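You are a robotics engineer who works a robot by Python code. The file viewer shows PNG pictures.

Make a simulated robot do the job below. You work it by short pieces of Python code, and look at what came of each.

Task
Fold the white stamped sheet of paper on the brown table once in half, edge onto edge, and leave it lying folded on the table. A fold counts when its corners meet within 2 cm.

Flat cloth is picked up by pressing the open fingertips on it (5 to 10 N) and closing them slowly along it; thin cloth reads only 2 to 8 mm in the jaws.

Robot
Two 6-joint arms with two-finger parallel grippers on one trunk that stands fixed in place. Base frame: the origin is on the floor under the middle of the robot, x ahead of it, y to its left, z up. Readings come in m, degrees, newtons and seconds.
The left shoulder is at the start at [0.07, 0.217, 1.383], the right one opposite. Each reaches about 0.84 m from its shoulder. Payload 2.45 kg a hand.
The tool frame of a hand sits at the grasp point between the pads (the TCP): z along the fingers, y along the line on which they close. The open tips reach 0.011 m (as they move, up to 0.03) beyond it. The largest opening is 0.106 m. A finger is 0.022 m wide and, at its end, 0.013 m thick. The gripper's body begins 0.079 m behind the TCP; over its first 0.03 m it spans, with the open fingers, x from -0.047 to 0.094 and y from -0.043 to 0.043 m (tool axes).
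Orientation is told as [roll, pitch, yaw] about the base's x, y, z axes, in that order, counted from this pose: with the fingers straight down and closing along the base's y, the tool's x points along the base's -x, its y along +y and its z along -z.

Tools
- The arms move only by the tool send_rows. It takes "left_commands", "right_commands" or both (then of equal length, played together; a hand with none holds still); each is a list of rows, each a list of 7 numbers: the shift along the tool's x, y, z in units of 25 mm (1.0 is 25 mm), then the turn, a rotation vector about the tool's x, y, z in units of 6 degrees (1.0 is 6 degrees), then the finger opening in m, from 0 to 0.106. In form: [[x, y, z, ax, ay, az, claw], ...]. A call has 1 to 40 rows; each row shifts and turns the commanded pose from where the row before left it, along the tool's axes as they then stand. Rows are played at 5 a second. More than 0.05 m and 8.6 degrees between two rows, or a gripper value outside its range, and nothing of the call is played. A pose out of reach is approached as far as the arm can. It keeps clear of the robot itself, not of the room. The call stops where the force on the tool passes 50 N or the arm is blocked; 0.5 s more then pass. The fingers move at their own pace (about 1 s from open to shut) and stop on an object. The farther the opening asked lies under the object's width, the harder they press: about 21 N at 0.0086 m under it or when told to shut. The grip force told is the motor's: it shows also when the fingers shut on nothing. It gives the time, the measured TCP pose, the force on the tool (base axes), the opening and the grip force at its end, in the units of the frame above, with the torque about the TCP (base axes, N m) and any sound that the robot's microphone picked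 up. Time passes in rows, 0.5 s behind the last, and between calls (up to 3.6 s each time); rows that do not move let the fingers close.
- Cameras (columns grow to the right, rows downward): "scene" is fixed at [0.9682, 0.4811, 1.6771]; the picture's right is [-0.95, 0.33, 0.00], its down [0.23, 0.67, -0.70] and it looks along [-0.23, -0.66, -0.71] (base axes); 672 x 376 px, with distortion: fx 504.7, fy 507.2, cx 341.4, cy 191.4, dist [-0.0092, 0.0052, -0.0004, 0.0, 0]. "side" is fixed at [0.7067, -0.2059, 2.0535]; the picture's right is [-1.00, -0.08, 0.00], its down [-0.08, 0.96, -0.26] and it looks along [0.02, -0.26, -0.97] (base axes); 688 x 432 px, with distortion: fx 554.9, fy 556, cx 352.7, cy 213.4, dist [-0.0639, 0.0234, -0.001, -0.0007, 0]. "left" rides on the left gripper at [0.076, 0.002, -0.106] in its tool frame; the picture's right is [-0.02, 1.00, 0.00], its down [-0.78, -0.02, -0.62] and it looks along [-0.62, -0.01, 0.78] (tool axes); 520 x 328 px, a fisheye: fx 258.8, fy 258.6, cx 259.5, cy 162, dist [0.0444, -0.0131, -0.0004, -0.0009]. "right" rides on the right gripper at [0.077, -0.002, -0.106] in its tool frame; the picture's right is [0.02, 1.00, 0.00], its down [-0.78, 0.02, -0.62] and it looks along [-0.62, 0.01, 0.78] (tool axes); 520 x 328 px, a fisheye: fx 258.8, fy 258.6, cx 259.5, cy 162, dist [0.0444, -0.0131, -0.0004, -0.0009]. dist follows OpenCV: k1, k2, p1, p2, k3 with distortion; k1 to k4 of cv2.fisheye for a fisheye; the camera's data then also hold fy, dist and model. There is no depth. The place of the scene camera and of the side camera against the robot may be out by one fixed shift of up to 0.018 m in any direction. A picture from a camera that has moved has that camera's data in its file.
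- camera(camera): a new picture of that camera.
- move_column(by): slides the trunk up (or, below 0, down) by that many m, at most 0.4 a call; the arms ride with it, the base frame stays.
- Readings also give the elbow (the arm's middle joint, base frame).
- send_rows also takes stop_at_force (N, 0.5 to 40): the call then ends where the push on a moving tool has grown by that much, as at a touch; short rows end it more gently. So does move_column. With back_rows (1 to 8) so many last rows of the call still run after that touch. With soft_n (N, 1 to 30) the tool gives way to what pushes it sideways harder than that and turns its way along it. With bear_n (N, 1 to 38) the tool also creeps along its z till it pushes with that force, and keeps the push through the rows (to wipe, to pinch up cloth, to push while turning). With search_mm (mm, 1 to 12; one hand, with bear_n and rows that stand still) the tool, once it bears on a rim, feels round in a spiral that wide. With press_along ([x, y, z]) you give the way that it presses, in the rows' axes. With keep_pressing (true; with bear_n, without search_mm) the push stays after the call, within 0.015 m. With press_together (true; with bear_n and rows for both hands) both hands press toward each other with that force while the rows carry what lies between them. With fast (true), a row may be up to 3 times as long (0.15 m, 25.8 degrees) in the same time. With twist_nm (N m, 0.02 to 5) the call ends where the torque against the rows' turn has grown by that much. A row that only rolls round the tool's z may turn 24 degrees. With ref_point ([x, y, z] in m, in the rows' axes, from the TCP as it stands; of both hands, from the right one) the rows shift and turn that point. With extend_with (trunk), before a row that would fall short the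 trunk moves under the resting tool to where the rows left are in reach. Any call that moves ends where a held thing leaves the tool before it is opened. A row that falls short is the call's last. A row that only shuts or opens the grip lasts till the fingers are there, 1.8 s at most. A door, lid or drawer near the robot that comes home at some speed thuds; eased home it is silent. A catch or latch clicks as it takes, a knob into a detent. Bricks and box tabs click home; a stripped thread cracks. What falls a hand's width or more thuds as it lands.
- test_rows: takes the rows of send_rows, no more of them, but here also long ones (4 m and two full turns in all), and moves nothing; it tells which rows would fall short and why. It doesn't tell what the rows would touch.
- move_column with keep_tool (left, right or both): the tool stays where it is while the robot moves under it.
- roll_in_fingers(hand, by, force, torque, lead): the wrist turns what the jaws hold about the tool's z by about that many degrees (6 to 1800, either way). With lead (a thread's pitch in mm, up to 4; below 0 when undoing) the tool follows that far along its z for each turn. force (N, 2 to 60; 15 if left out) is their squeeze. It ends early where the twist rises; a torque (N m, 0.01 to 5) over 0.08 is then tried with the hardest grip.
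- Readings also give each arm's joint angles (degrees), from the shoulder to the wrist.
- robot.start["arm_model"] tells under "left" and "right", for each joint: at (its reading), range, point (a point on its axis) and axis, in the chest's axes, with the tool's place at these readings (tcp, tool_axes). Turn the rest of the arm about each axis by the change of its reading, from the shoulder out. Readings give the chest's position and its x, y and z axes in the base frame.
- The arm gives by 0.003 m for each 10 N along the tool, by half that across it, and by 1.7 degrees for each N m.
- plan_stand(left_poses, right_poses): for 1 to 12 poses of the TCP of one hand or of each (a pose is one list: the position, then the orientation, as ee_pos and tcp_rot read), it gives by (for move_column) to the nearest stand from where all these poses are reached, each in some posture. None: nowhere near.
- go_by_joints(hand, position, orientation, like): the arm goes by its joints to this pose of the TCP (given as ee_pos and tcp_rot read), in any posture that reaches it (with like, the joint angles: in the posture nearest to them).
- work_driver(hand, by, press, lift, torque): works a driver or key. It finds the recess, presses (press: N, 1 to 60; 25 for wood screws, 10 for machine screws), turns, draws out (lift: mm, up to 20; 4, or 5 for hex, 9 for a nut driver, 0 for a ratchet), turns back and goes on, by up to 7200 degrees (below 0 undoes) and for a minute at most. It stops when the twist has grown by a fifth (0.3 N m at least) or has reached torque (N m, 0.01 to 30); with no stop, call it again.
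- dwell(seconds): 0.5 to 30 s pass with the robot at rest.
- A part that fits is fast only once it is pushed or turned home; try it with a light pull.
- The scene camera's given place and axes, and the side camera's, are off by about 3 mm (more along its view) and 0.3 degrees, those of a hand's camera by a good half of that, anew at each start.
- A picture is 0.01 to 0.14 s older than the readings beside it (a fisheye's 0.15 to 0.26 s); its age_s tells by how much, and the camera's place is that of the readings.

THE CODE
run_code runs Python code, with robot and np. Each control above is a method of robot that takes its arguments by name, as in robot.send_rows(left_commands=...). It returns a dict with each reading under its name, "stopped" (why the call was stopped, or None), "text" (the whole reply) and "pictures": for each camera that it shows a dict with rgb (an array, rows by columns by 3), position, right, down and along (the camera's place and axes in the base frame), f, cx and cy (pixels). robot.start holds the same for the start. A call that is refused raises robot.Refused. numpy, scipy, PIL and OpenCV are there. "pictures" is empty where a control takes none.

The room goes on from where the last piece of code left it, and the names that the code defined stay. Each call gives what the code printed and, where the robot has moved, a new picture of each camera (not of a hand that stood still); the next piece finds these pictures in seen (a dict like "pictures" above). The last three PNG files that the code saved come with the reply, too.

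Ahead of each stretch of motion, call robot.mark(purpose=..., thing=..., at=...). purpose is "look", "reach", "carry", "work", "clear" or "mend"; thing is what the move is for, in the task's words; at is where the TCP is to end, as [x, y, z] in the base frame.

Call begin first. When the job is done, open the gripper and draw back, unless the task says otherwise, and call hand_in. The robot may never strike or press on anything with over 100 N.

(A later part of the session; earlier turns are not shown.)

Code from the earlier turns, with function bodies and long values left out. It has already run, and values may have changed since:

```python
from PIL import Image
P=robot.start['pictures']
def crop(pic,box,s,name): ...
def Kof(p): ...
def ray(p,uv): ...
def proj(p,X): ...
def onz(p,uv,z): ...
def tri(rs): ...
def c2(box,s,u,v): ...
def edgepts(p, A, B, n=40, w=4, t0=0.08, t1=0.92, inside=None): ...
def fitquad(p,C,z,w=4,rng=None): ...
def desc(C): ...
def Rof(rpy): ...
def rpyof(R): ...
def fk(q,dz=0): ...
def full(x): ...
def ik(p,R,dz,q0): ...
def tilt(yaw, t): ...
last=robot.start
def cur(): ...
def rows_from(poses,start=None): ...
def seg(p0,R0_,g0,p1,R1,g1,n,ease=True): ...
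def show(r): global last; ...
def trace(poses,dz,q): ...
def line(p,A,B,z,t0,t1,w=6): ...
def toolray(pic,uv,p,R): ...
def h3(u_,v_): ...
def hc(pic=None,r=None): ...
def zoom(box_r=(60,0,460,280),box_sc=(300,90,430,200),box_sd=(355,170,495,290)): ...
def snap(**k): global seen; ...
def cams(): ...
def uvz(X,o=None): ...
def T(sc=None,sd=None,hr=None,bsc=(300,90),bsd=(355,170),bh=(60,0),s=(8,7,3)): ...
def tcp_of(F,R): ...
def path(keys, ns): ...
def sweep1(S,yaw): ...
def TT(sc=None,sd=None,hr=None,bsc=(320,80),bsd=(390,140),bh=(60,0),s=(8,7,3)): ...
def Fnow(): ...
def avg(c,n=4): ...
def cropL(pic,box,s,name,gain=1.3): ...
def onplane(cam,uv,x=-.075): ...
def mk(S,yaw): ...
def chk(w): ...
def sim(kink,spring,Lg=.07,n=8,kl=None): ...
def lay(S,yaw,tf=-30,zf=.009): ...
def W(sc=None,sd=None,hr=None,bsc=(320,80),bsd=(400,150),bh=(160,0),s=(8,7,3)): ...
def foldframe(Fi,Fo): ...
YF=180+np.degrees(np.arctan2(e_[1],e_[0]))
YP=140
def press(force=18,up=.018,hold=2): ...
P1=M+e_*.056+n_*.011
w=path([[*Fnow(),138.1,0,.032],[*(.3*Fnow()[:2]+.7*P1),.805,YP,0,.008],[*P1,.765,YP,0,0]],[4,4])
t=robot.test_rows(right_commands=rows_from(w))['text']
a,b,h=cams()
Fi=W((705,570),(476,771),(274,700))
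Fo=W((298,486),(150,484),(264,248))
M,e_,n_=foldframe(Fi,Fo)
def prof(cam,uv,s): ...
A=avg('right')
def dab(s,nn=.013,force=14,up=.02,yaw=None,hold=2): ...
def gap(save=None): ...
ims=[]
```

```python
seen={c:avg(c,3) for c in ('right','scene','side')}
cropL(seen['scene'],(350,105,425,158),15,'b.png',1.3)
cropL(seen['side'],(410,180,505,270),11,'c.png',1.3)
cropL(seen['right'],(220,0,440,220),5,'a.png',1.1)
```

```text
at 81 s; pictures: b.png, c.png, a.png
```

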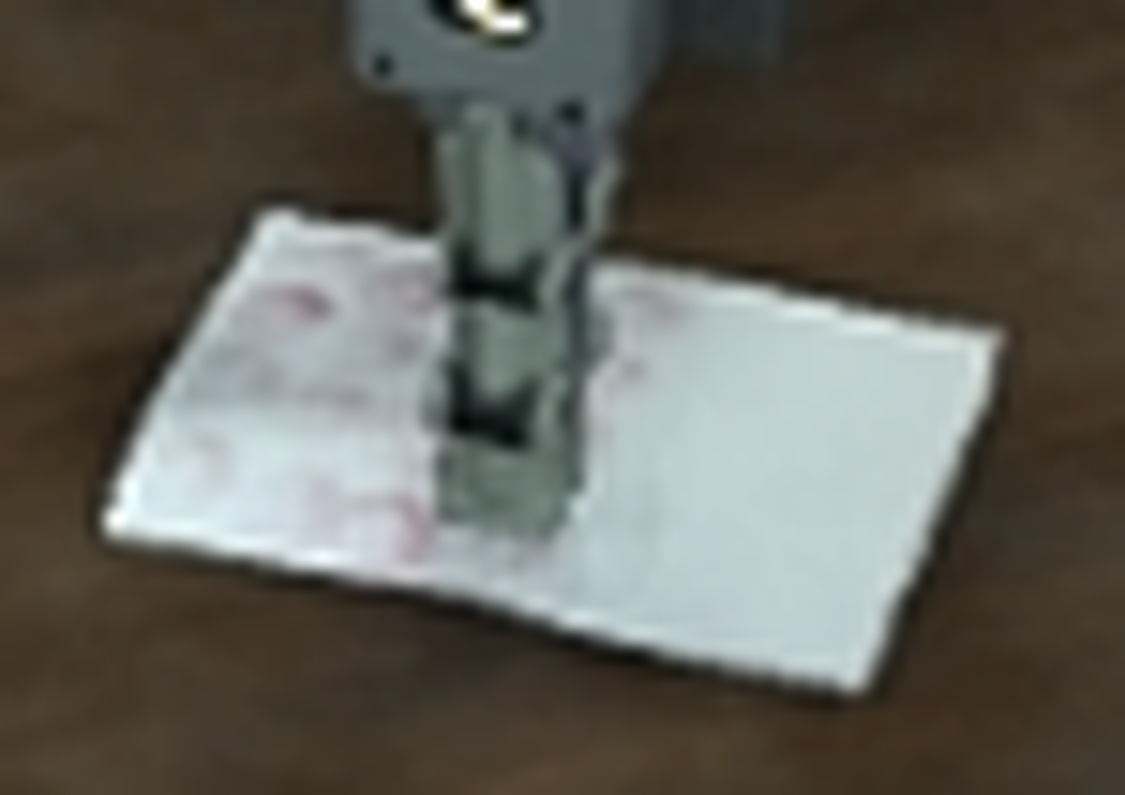

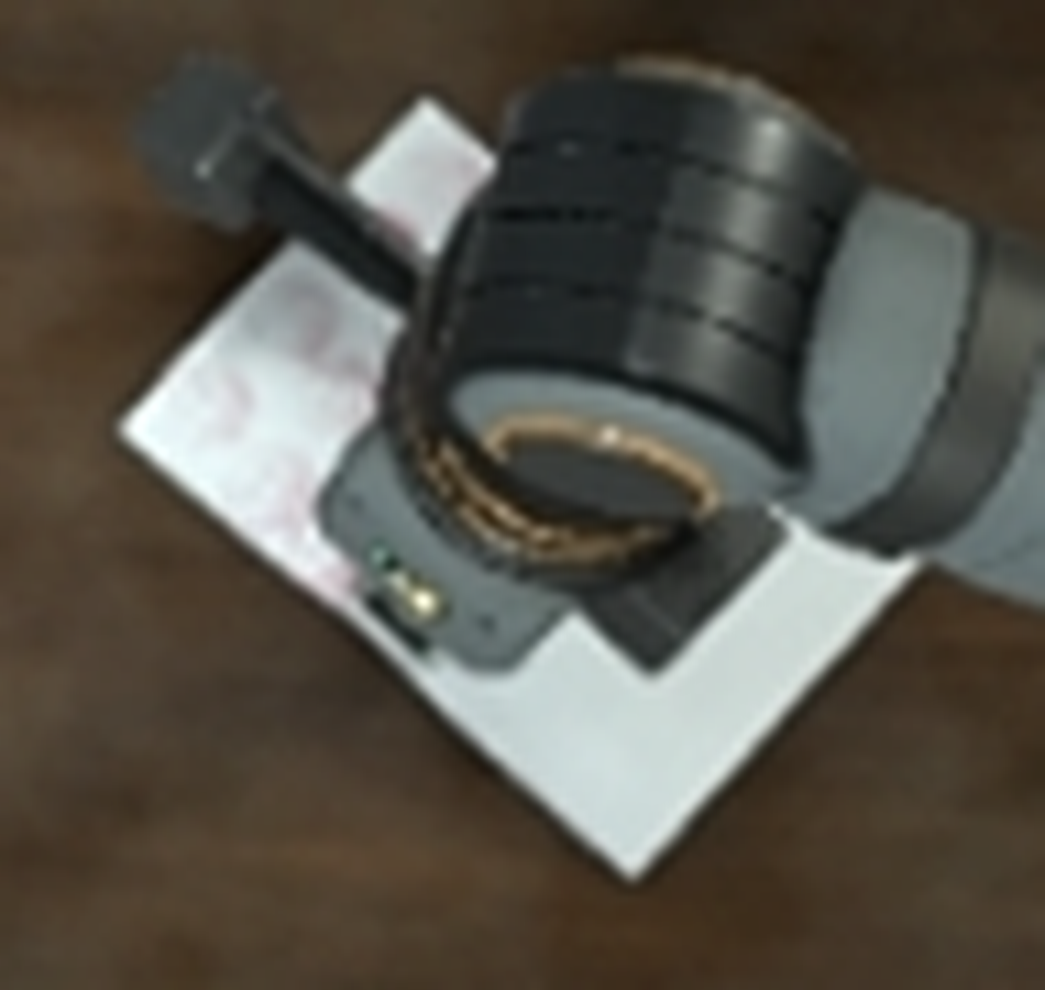

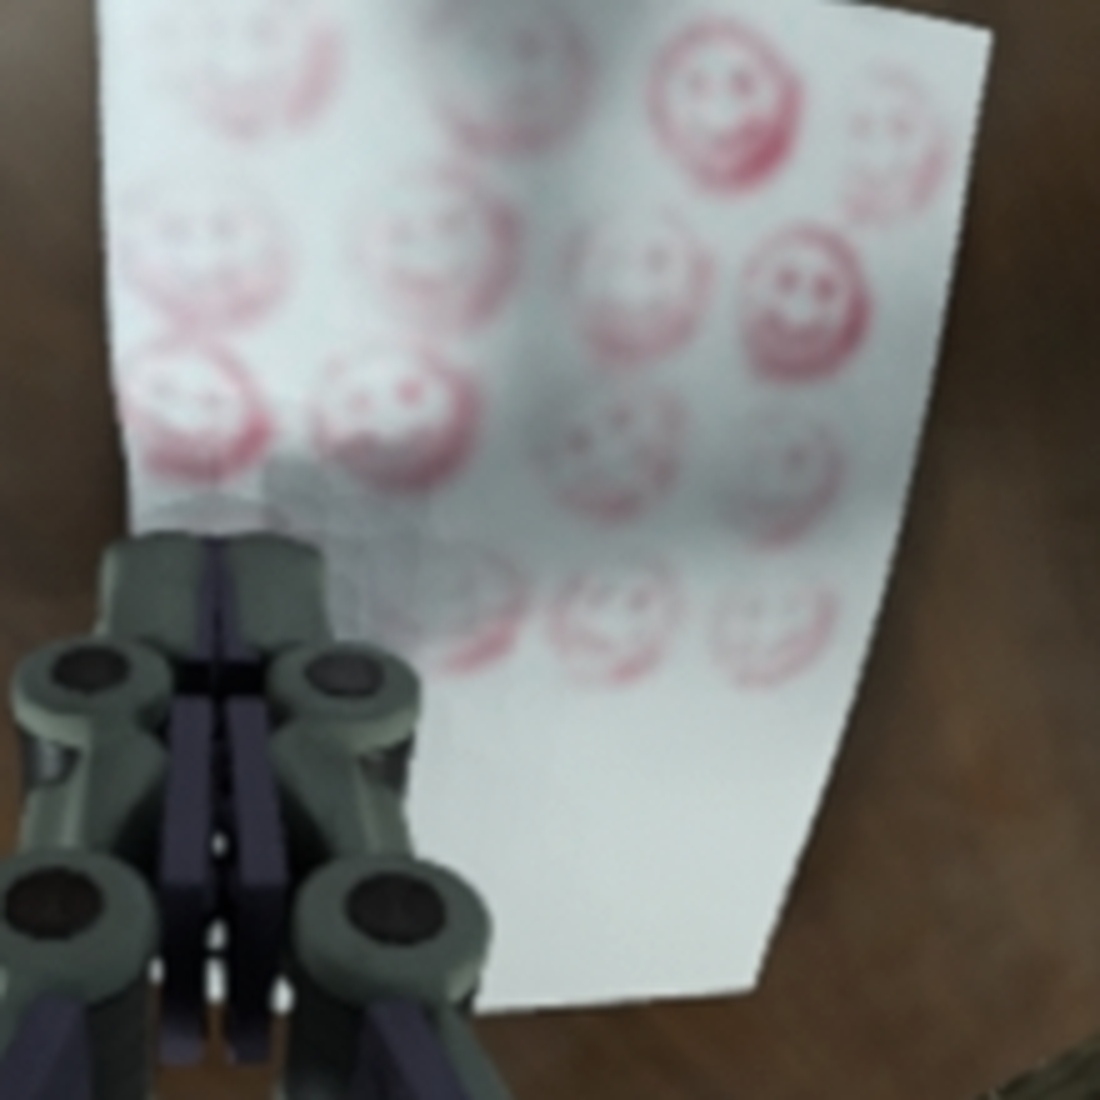

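```python
kw=dict(bsc=(350,105),bsd=(410,180),bh=(220,0),s=(15,11,5))
print('top inner');Ti=W((1008,332),None,(755,990),**kw)
print('top outer');To=W((262,203),(426,92),(994,32),**kw)
print('fold inner');Fi2=W((866,697),(633,886),None,**kw)
print('fold outer');Fo2=W((98,533),(114,429),None,**kw)
print(np.linalg.norm(Ti-Fi2),np.linalg.norm(To-Fo2),np.linalg.norm(Ti-To),np.linalg.norm(Fi2-Fo2))
print('stamp1');W((300,305),None,(724,103),**kw)
print('stamp2');W((205,458),(222,397),(245,55),**kw)
a,b,h=cams()
for uv in [(600,255),(800,297),(1008,332)]:
    o,d=ray(a,c2((350,105),15,*uv)); t=((Ti[:2]+To[:2])/2-o[:2])@n_/(d[:2]@n_); print((o+t*d).round(4))
```

```text
top inner
[ 0.3848 -0.5344  0.7616] [0.3 0.3]
top outer
[ 0.5011 -0.629   0.7526] [0.3 0.4 0.6]
fold inner
[ 0.4499 -0.4549  0.7527] [0.3 0.3]
fold outer
[ 0.5659 -0.5476  0.7501] [0.2 0.2]
0.10309379236044068 0.10410877380114038 0.15019118667415865 0.14854483496931403
stamp1
[ 0.5101 -0.5916  0.7565] [2. 2.]
stamp2
[ 0.5448 -0.552   0.7598] [2.  2.1 2.5]
[ 0.4479 -0.5856  0.7581]
[ 0.4167 -0.5604  0.7586]
[ 0.3848 -0.5346  0.7611]
at 81 s; pictures: none, as the robot has not moved
```

```python
ims=[]
def dab(s,nn=.013,force=14,up=.02,yaw=None,hold=2):
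    Pn=M+e_*s+n_*nn
    yaw=yaw or YP
    p,R=cur(); tgt=tcp_of([*Pn,.766],tilt(yaw,0))
    robot.mark(purpose='work',thing='white stamped sheet of paper',at=[*Pn,.78])
    show(robot.send_rows(right_commands=rows_from(seg(p,R,0,tgt,tilt(yaw,0),0,2))))
    rows=[[0,0,.004/.025,0,0,0,0]]*8+[[0,0,0,0,0,0,0]]*hold+[[0,0,-up/2/.025,0,0,0,0]]*2
    show(robot.send_rows(right_commands=rows,stop_at_force=force,back_rows=hold+2))
for s in (-.029,-.057):
    dab(s); ims.append(robot.camera(camera='scene')['pictures']['scene']['rgb'][100:160,345:430])
Image.fromarray(np.hstack(ims)).resize((85*8*len(ims),60*8),Image.BICUBIC).save('d.png')
seen={c:avg(c,2) for c in ('right','scene','side')}
cropL(seen['scene'],(350,105,425,158),15,'b.png',1.3)
cropL(seen['right'],(220,0,440,220),5,'a.png',1.1)
```

```text
stopped None t 81.6 pos [0.4766, -0.4938, 0.7962] rot [0.0, 0.0, 140.0] F [-0.3, -0.1, -0.1] T [-0.01, -0.03, 0.0] open 0.0001 ff 17.8 q [16.3, 44.9, 0.0, 78.7, 43.1, -97.9, -148.0]
["right joints allow a turn about the tool's z of: [320.0, -20.0]"]
stopped None t 84.9 pos [0.4748, -0.493, 0.7969] rot [-0.1, -0.1, 140.0] F [0.4, 0.9, 0.5] T [0.02, 0.0, -0.03] open 0.0001 ff 17.4 q [15.9, 45.6, 0.0, 79.4, 44.0, -98.2, -147.6]
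["right joints allow a turn about the tool's z of: [320.0, -20.0]", 'a touch in row 7; it went on from row 9']
stopped None t 85.9 pos [0.457, -0.4752, 0.7945] rot [0.1, 0.2, 139.9] F [0.3, -0.9, 0.1] T [-0.03, 0.02, 0.01] open 0.0001 ff 17.1 q [9.4, 48.2, 0.0, 86.9, 47.6, -97.1, -142.3]
["right joints allow a turn about the tool's z of: [310.0, -30.0]"]
stopped None t 89.3 pos [0.4545, -0.4758, 0.7964] rot [0.1, 0.4, 140.1] F [-0.2, 0.7, 0.7] T [-0.01, 0.01, 0.0] open 0.0001 ff 17.9 q [8.9, 49.0, 0.0, 87.6, 48.3, -96.9, -141.9]
["right joints allow a turn about the tool's z of: [310.0, -30.0]", 'a touch in row 8; it went on from row 9']
at 89 s; pictures: scene, right, side, d.png, b.png, a.png
```

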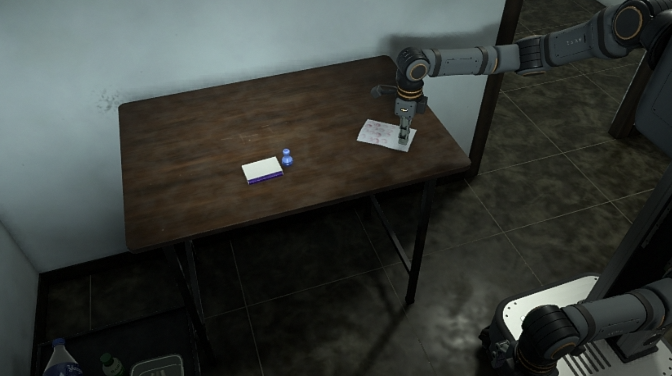

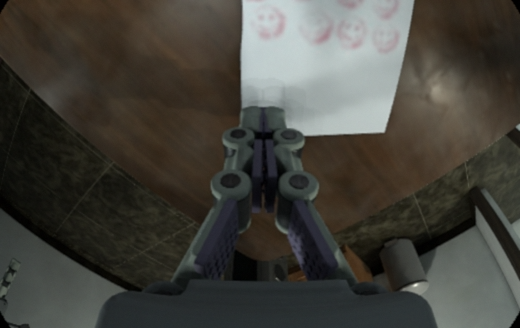

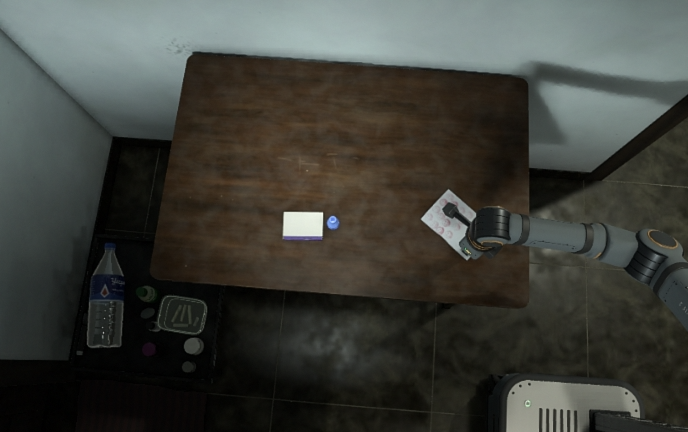

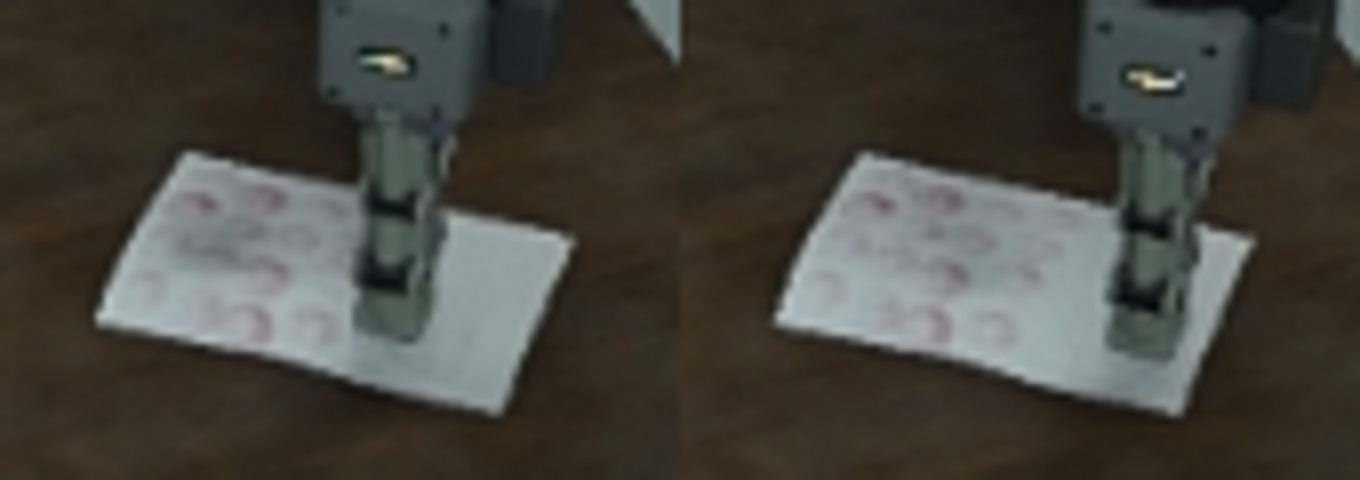

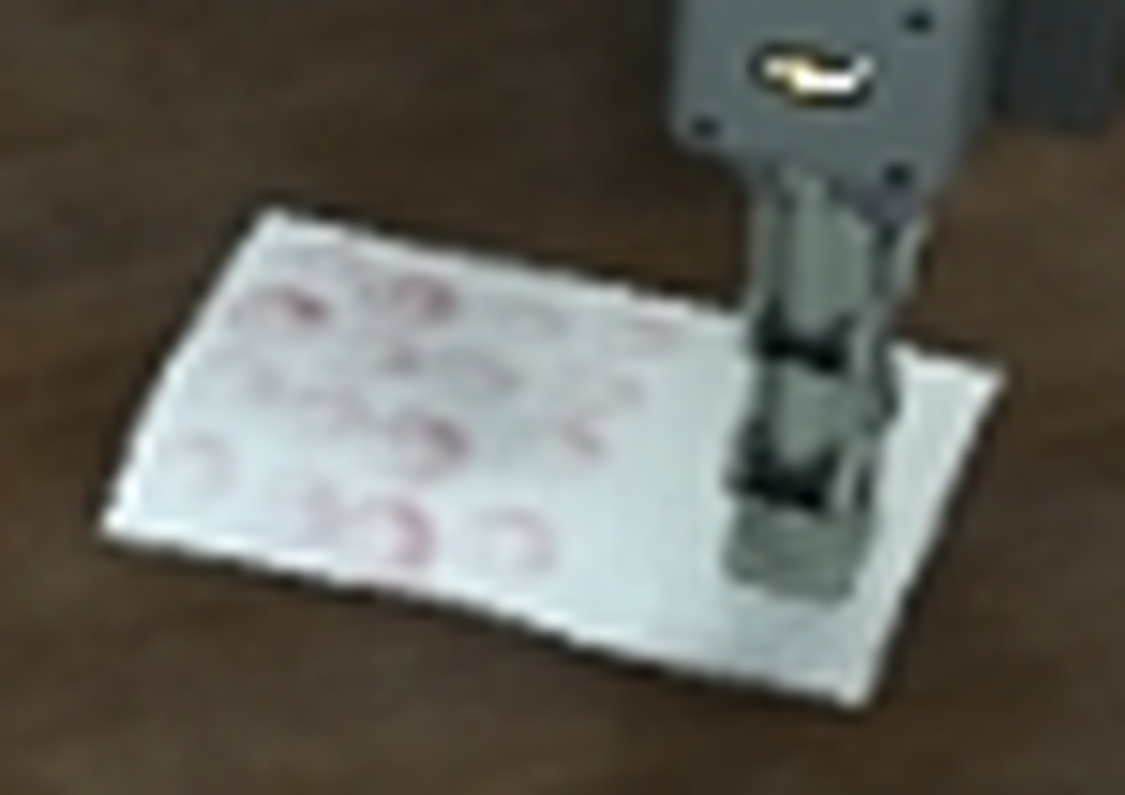

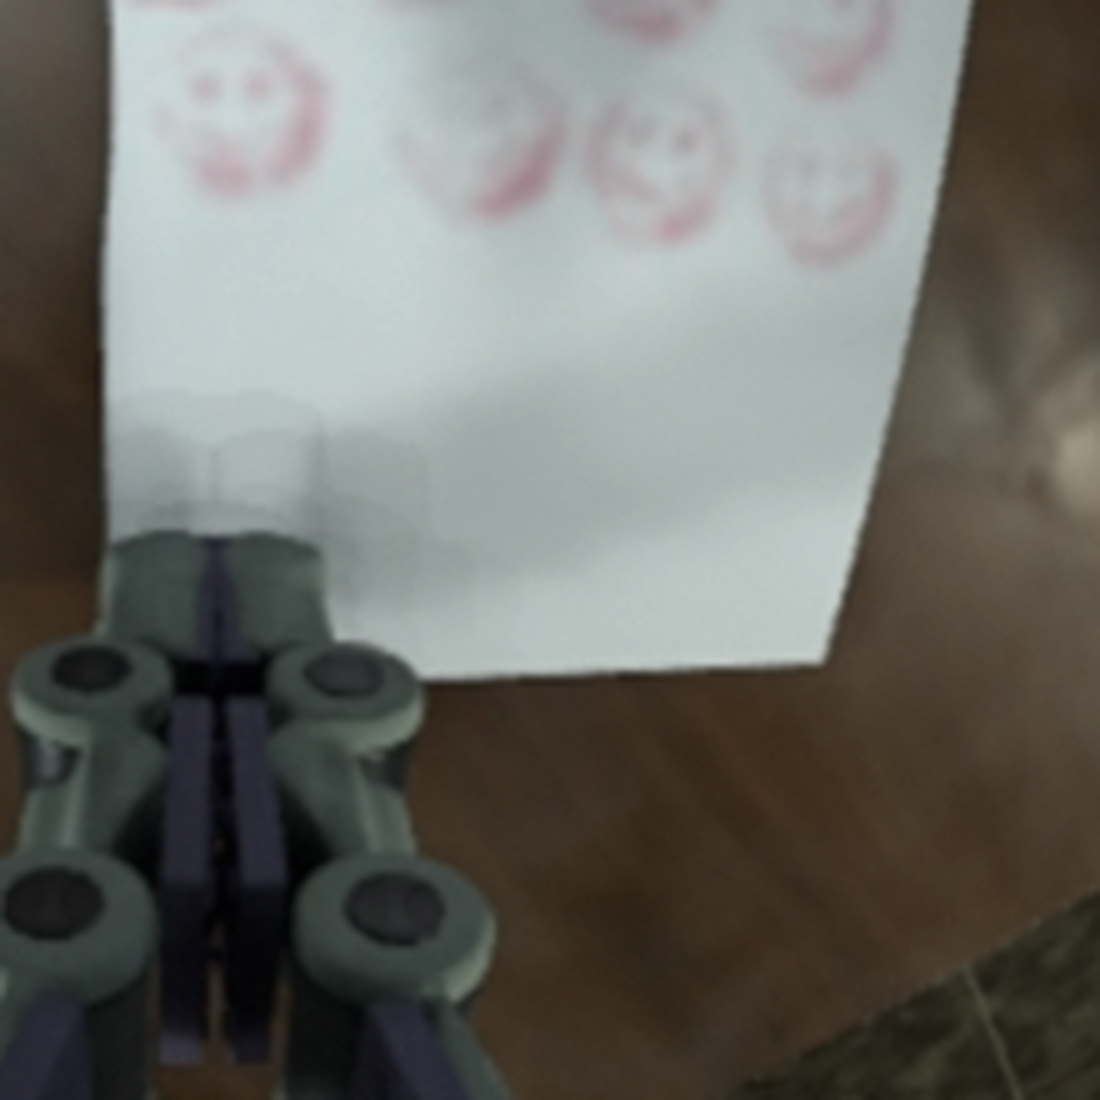

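```python
w=path([[*Fnow(),140,0,0],[.448,-.468,.805,138,0,.03],[.39,-.41,.865,125,0,.106]],[3,6])
t=robot.test_rows(right_commands=rows_from(w))['text']; print(t,chk(w))
assert t.startswith('every')
robot.mark(purpose='clear',thing='white stamped sheet of paper',at=list(w[-1][0]))
show(robot.send_rows(right_commands=rows_from(w)))
show(robot.dwell(seconds=3))
seen={c:avg(c,3) for c in ('right','scene','side')}
cropL(seen['scene'],(350,105,425,158),15,'b.png',1.3)
cropL(seen['side'],(410,180,505,270),11,'c.png',1.3)
```

```text
right hand would fall short: row 9 (row 9: the arm can't take that pose from this posture; short by 0.015 m and 2.0 degrees; the last pose is in reach with the trunk moved by 0.05 m; with extend_with the robot looks for a place from which the rows are in reach) (np.float64(0.021417538861121518), np.float64(3.028292181069948), 9)
Traceback (most recent call last):
  File "code45", line 4, in <module>
    assert t.startswith('every')
           ~~~~~~~~~~~~^^^^^^^^^
AssertionError
at 89 s; pictures: scene, side
```

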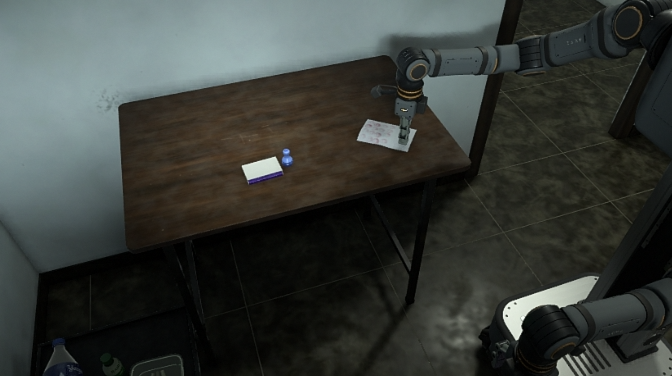

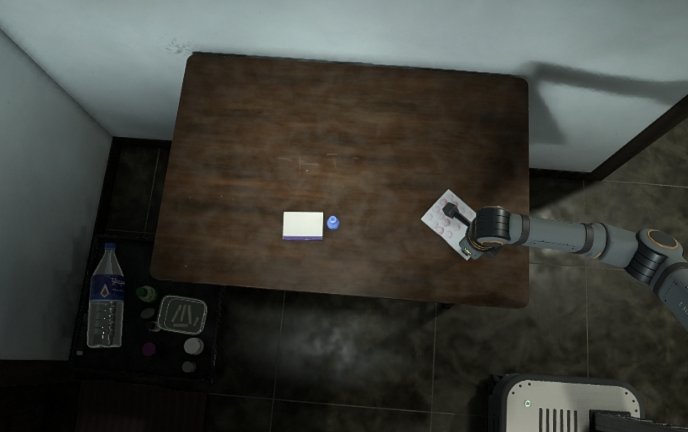

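```python
for end in ([.42,-.42,.87,125,12,.106],[.43,-.42,.86,130,12,.106],[.42,-.43,.85,130,5,.106]):
    w=path([[*Fnow(),140,0,0],[.45,-.468,.805,138,1,.03],end],[3,6])
    t=robot.test_rows(right_commands=rows_from(w))['text']; print(t,chk(w))
    if t.startswith('every'): break
assert t.startswith('every')
robot.mark(purpose='clear',thing='white stamped sheet of paper',at=list(w[-1][0]))
show(robot.send_rows(right_commands=rows_from(w)))
show(robot.dwell(seconds=3))
seen={c:avg(c,3) for c in ('right','scene','side')}
cropL(seen['scene'],(350,105,425,158),15,'b.png',1.3)
cropL(seen['side'],(410,180,505,270),11,'c.png',1.3)
```

```text
right hand would fall short: row 8, 9 (row 8: the arm can't take that pose from this posture; short by 0.012 m and 3.0 degrees; the last pose is in reach with the trunk moved by 0.1 m; with extend_with the robot looks for a place from which the rows are in reach) (np.float64(0.01647252405947809), np.float64(4.063382860380862), 9)
right hand would fall short: row 9 (row 9: the arm can't take that pose from this posture; short by 0.013 m and 3.0 degrees; the last pose is in reach with the trunk moved by 0.05 m; with extend_with the robot looks for a place from which the rows are in reach) (np.float64(0.013669183594943702), np.float64(3.203020740969311), 9)
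every row is in reach (np.float64(0.014040030528194565), np.float64(1.9097141061168812), 9)
stopped None t 91.8 pos [0.421, -0.4324, 0.88] rot [-4.8, -0.1, 130.1] F [-0.5, 0.0, -0.1] T [-0.01, 0.01, -0.05] open 0.1061 ff 0.0 q [-12.8, 88.3, 0.0, 108.2, 86.1, -73.9, -111.8]
["right joints allow a turn about the tool's z of: [280.0, -60.0]"]
stopped None t 94.8 pos [0.4208, -0.4322, 0.88] rot [-4.8, -0.2, 130.1] F [0.7, -1.2, 0.0] T [-0.01, 0.02, 0.03] open 0.1061 ff 0.1 q [-12.8, 88.2, 0.0, 108.1, 86.1, -73.9, -111.9]
at 95 s; pictures: scene, right, side, b.png, c.png
```

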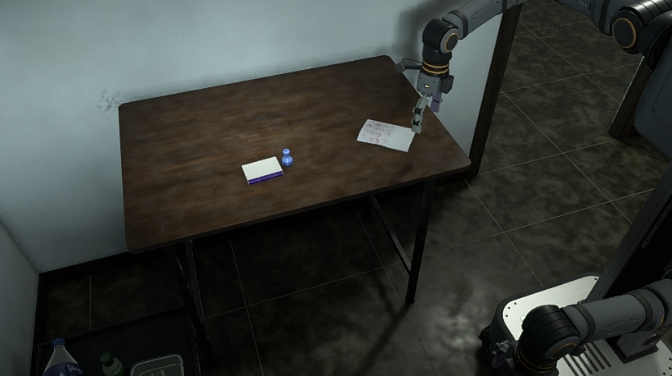

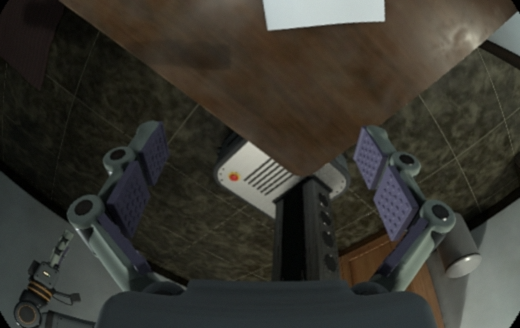

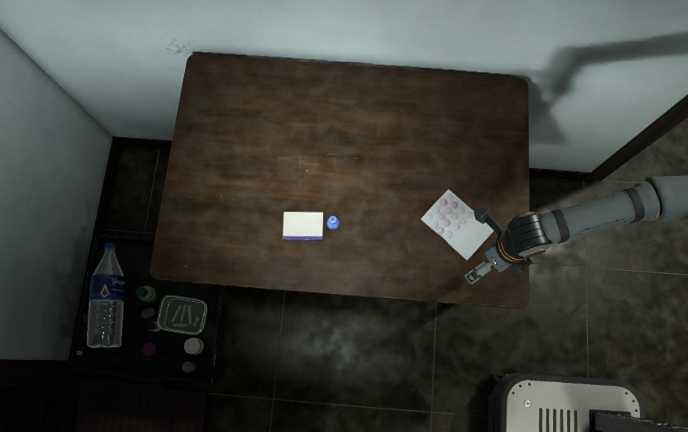

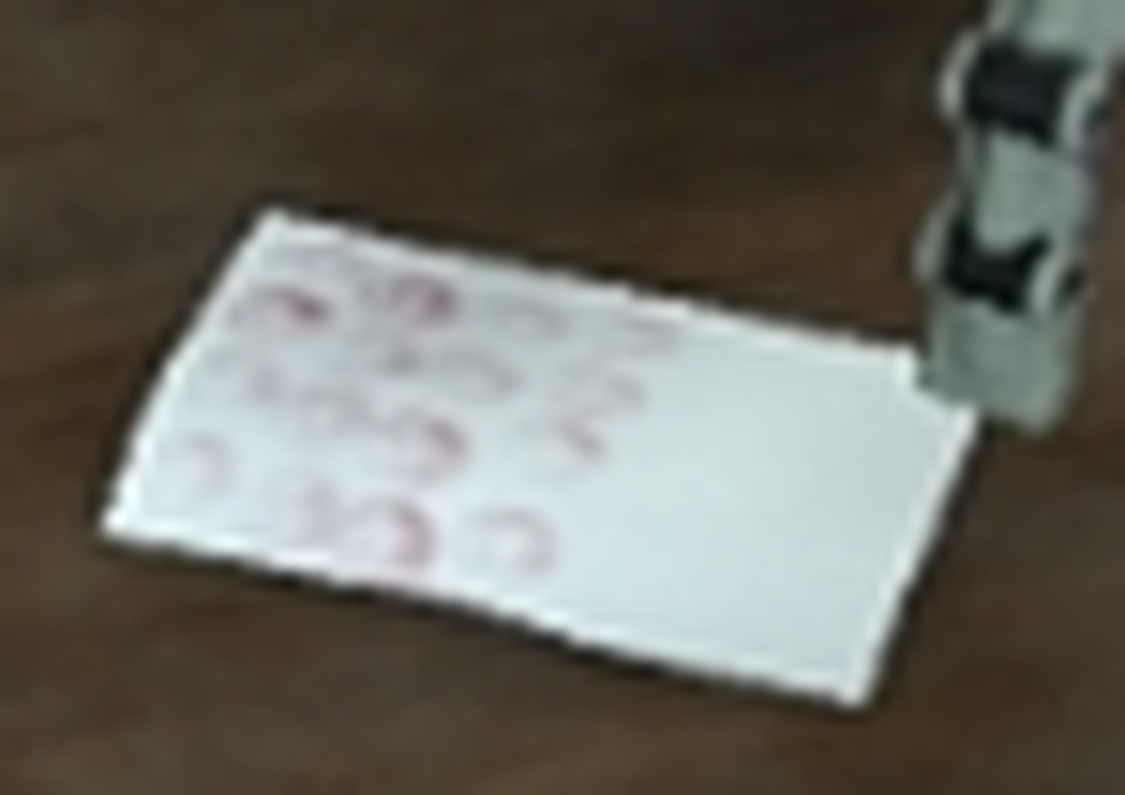

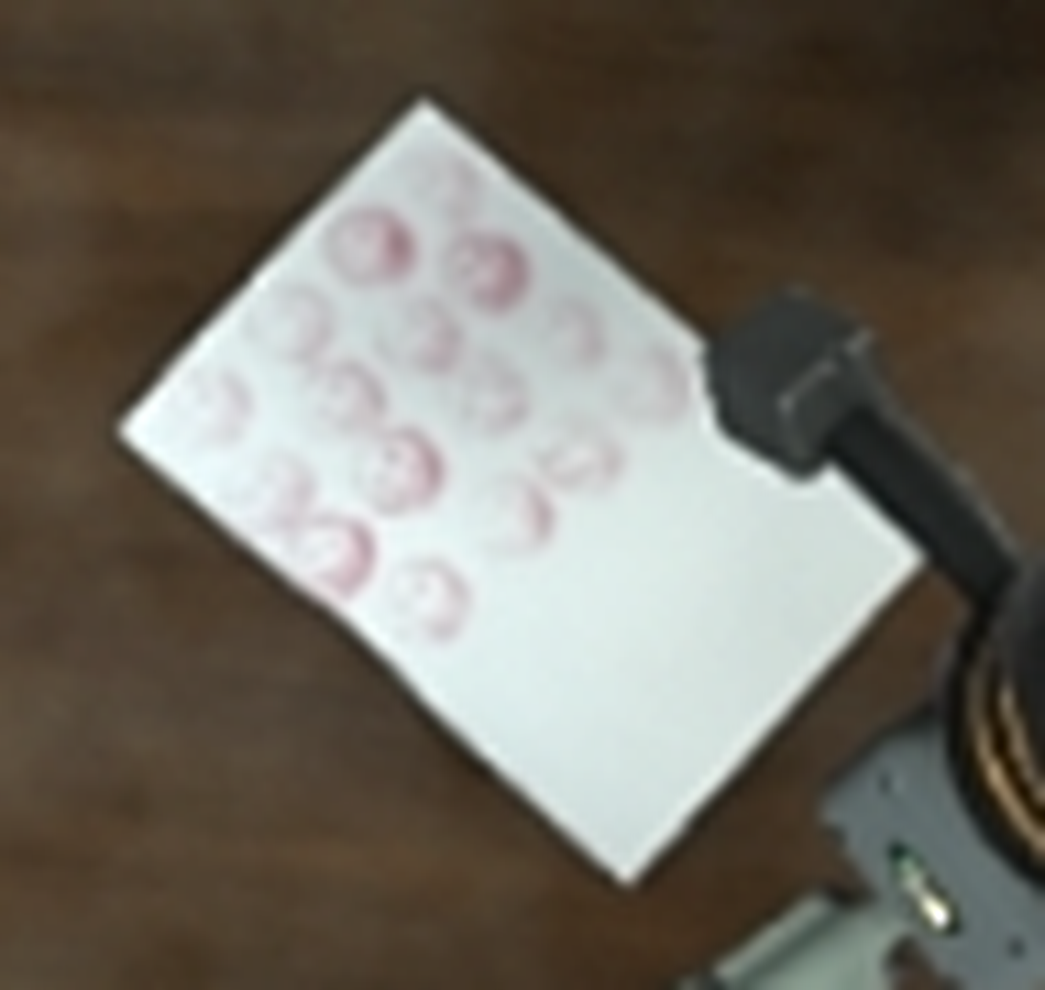

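```python
kw=dict(bsc=(350,105),bsd=(410,180),bh=(0,0),s=(15,11,1))
print('top inner');Ti=W(None,(928,556),(384.5,21),**kw)
print('top outer');To=W((263,204),(425,92),None,**kw)
print('fold inner');Fi2=W((864,712),(628,889),(267,30),**kw)
print('fold outer');Fo2=W((97,534),(113,430),None,**kw)
print(np.linalg.norm(Ti-Fi2),np.linalg.norm(To-Fo2),np.linalg.norm(Ti-To),np.linalg.norm(Fi2-Fo2))
d=np.abs(seen['side']['rgb'][200:250,275:345].astype(float)-P['side']['rgb'][200:250,275:345]); print('stamp/pad diff',d.mean(),d.max())
crop(seen['right'],(240,0,420,60),6,'a.png')
```

```text
top inner
[ 0.3868 -0.5341  0.7517] [1.3 1.3]
top outer
[ 0.5011 -0.6296  0.752 ] [0.1 0.1]
fold inner
[ 0.451  -0.454   0.7504] [0.8 0.7 0.8]
fold outer
[ 0.5662 -0.5473  0.7501] [0.2 0.2]
0.10257965416008848 0.10490066540159045 0.14894243872470964 0.1482830362115006
stamp/pad diff 0.88 5.0
at 95 s; pictures: a.png
```

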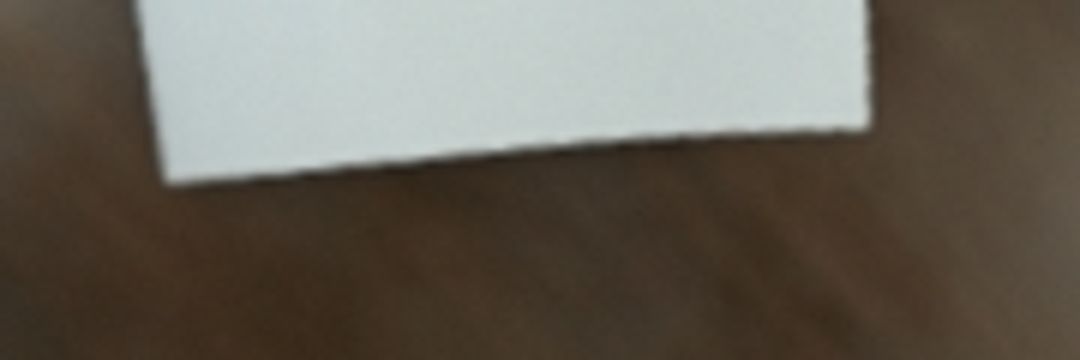

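Request:
hand_in()

```text
Handed in.
```

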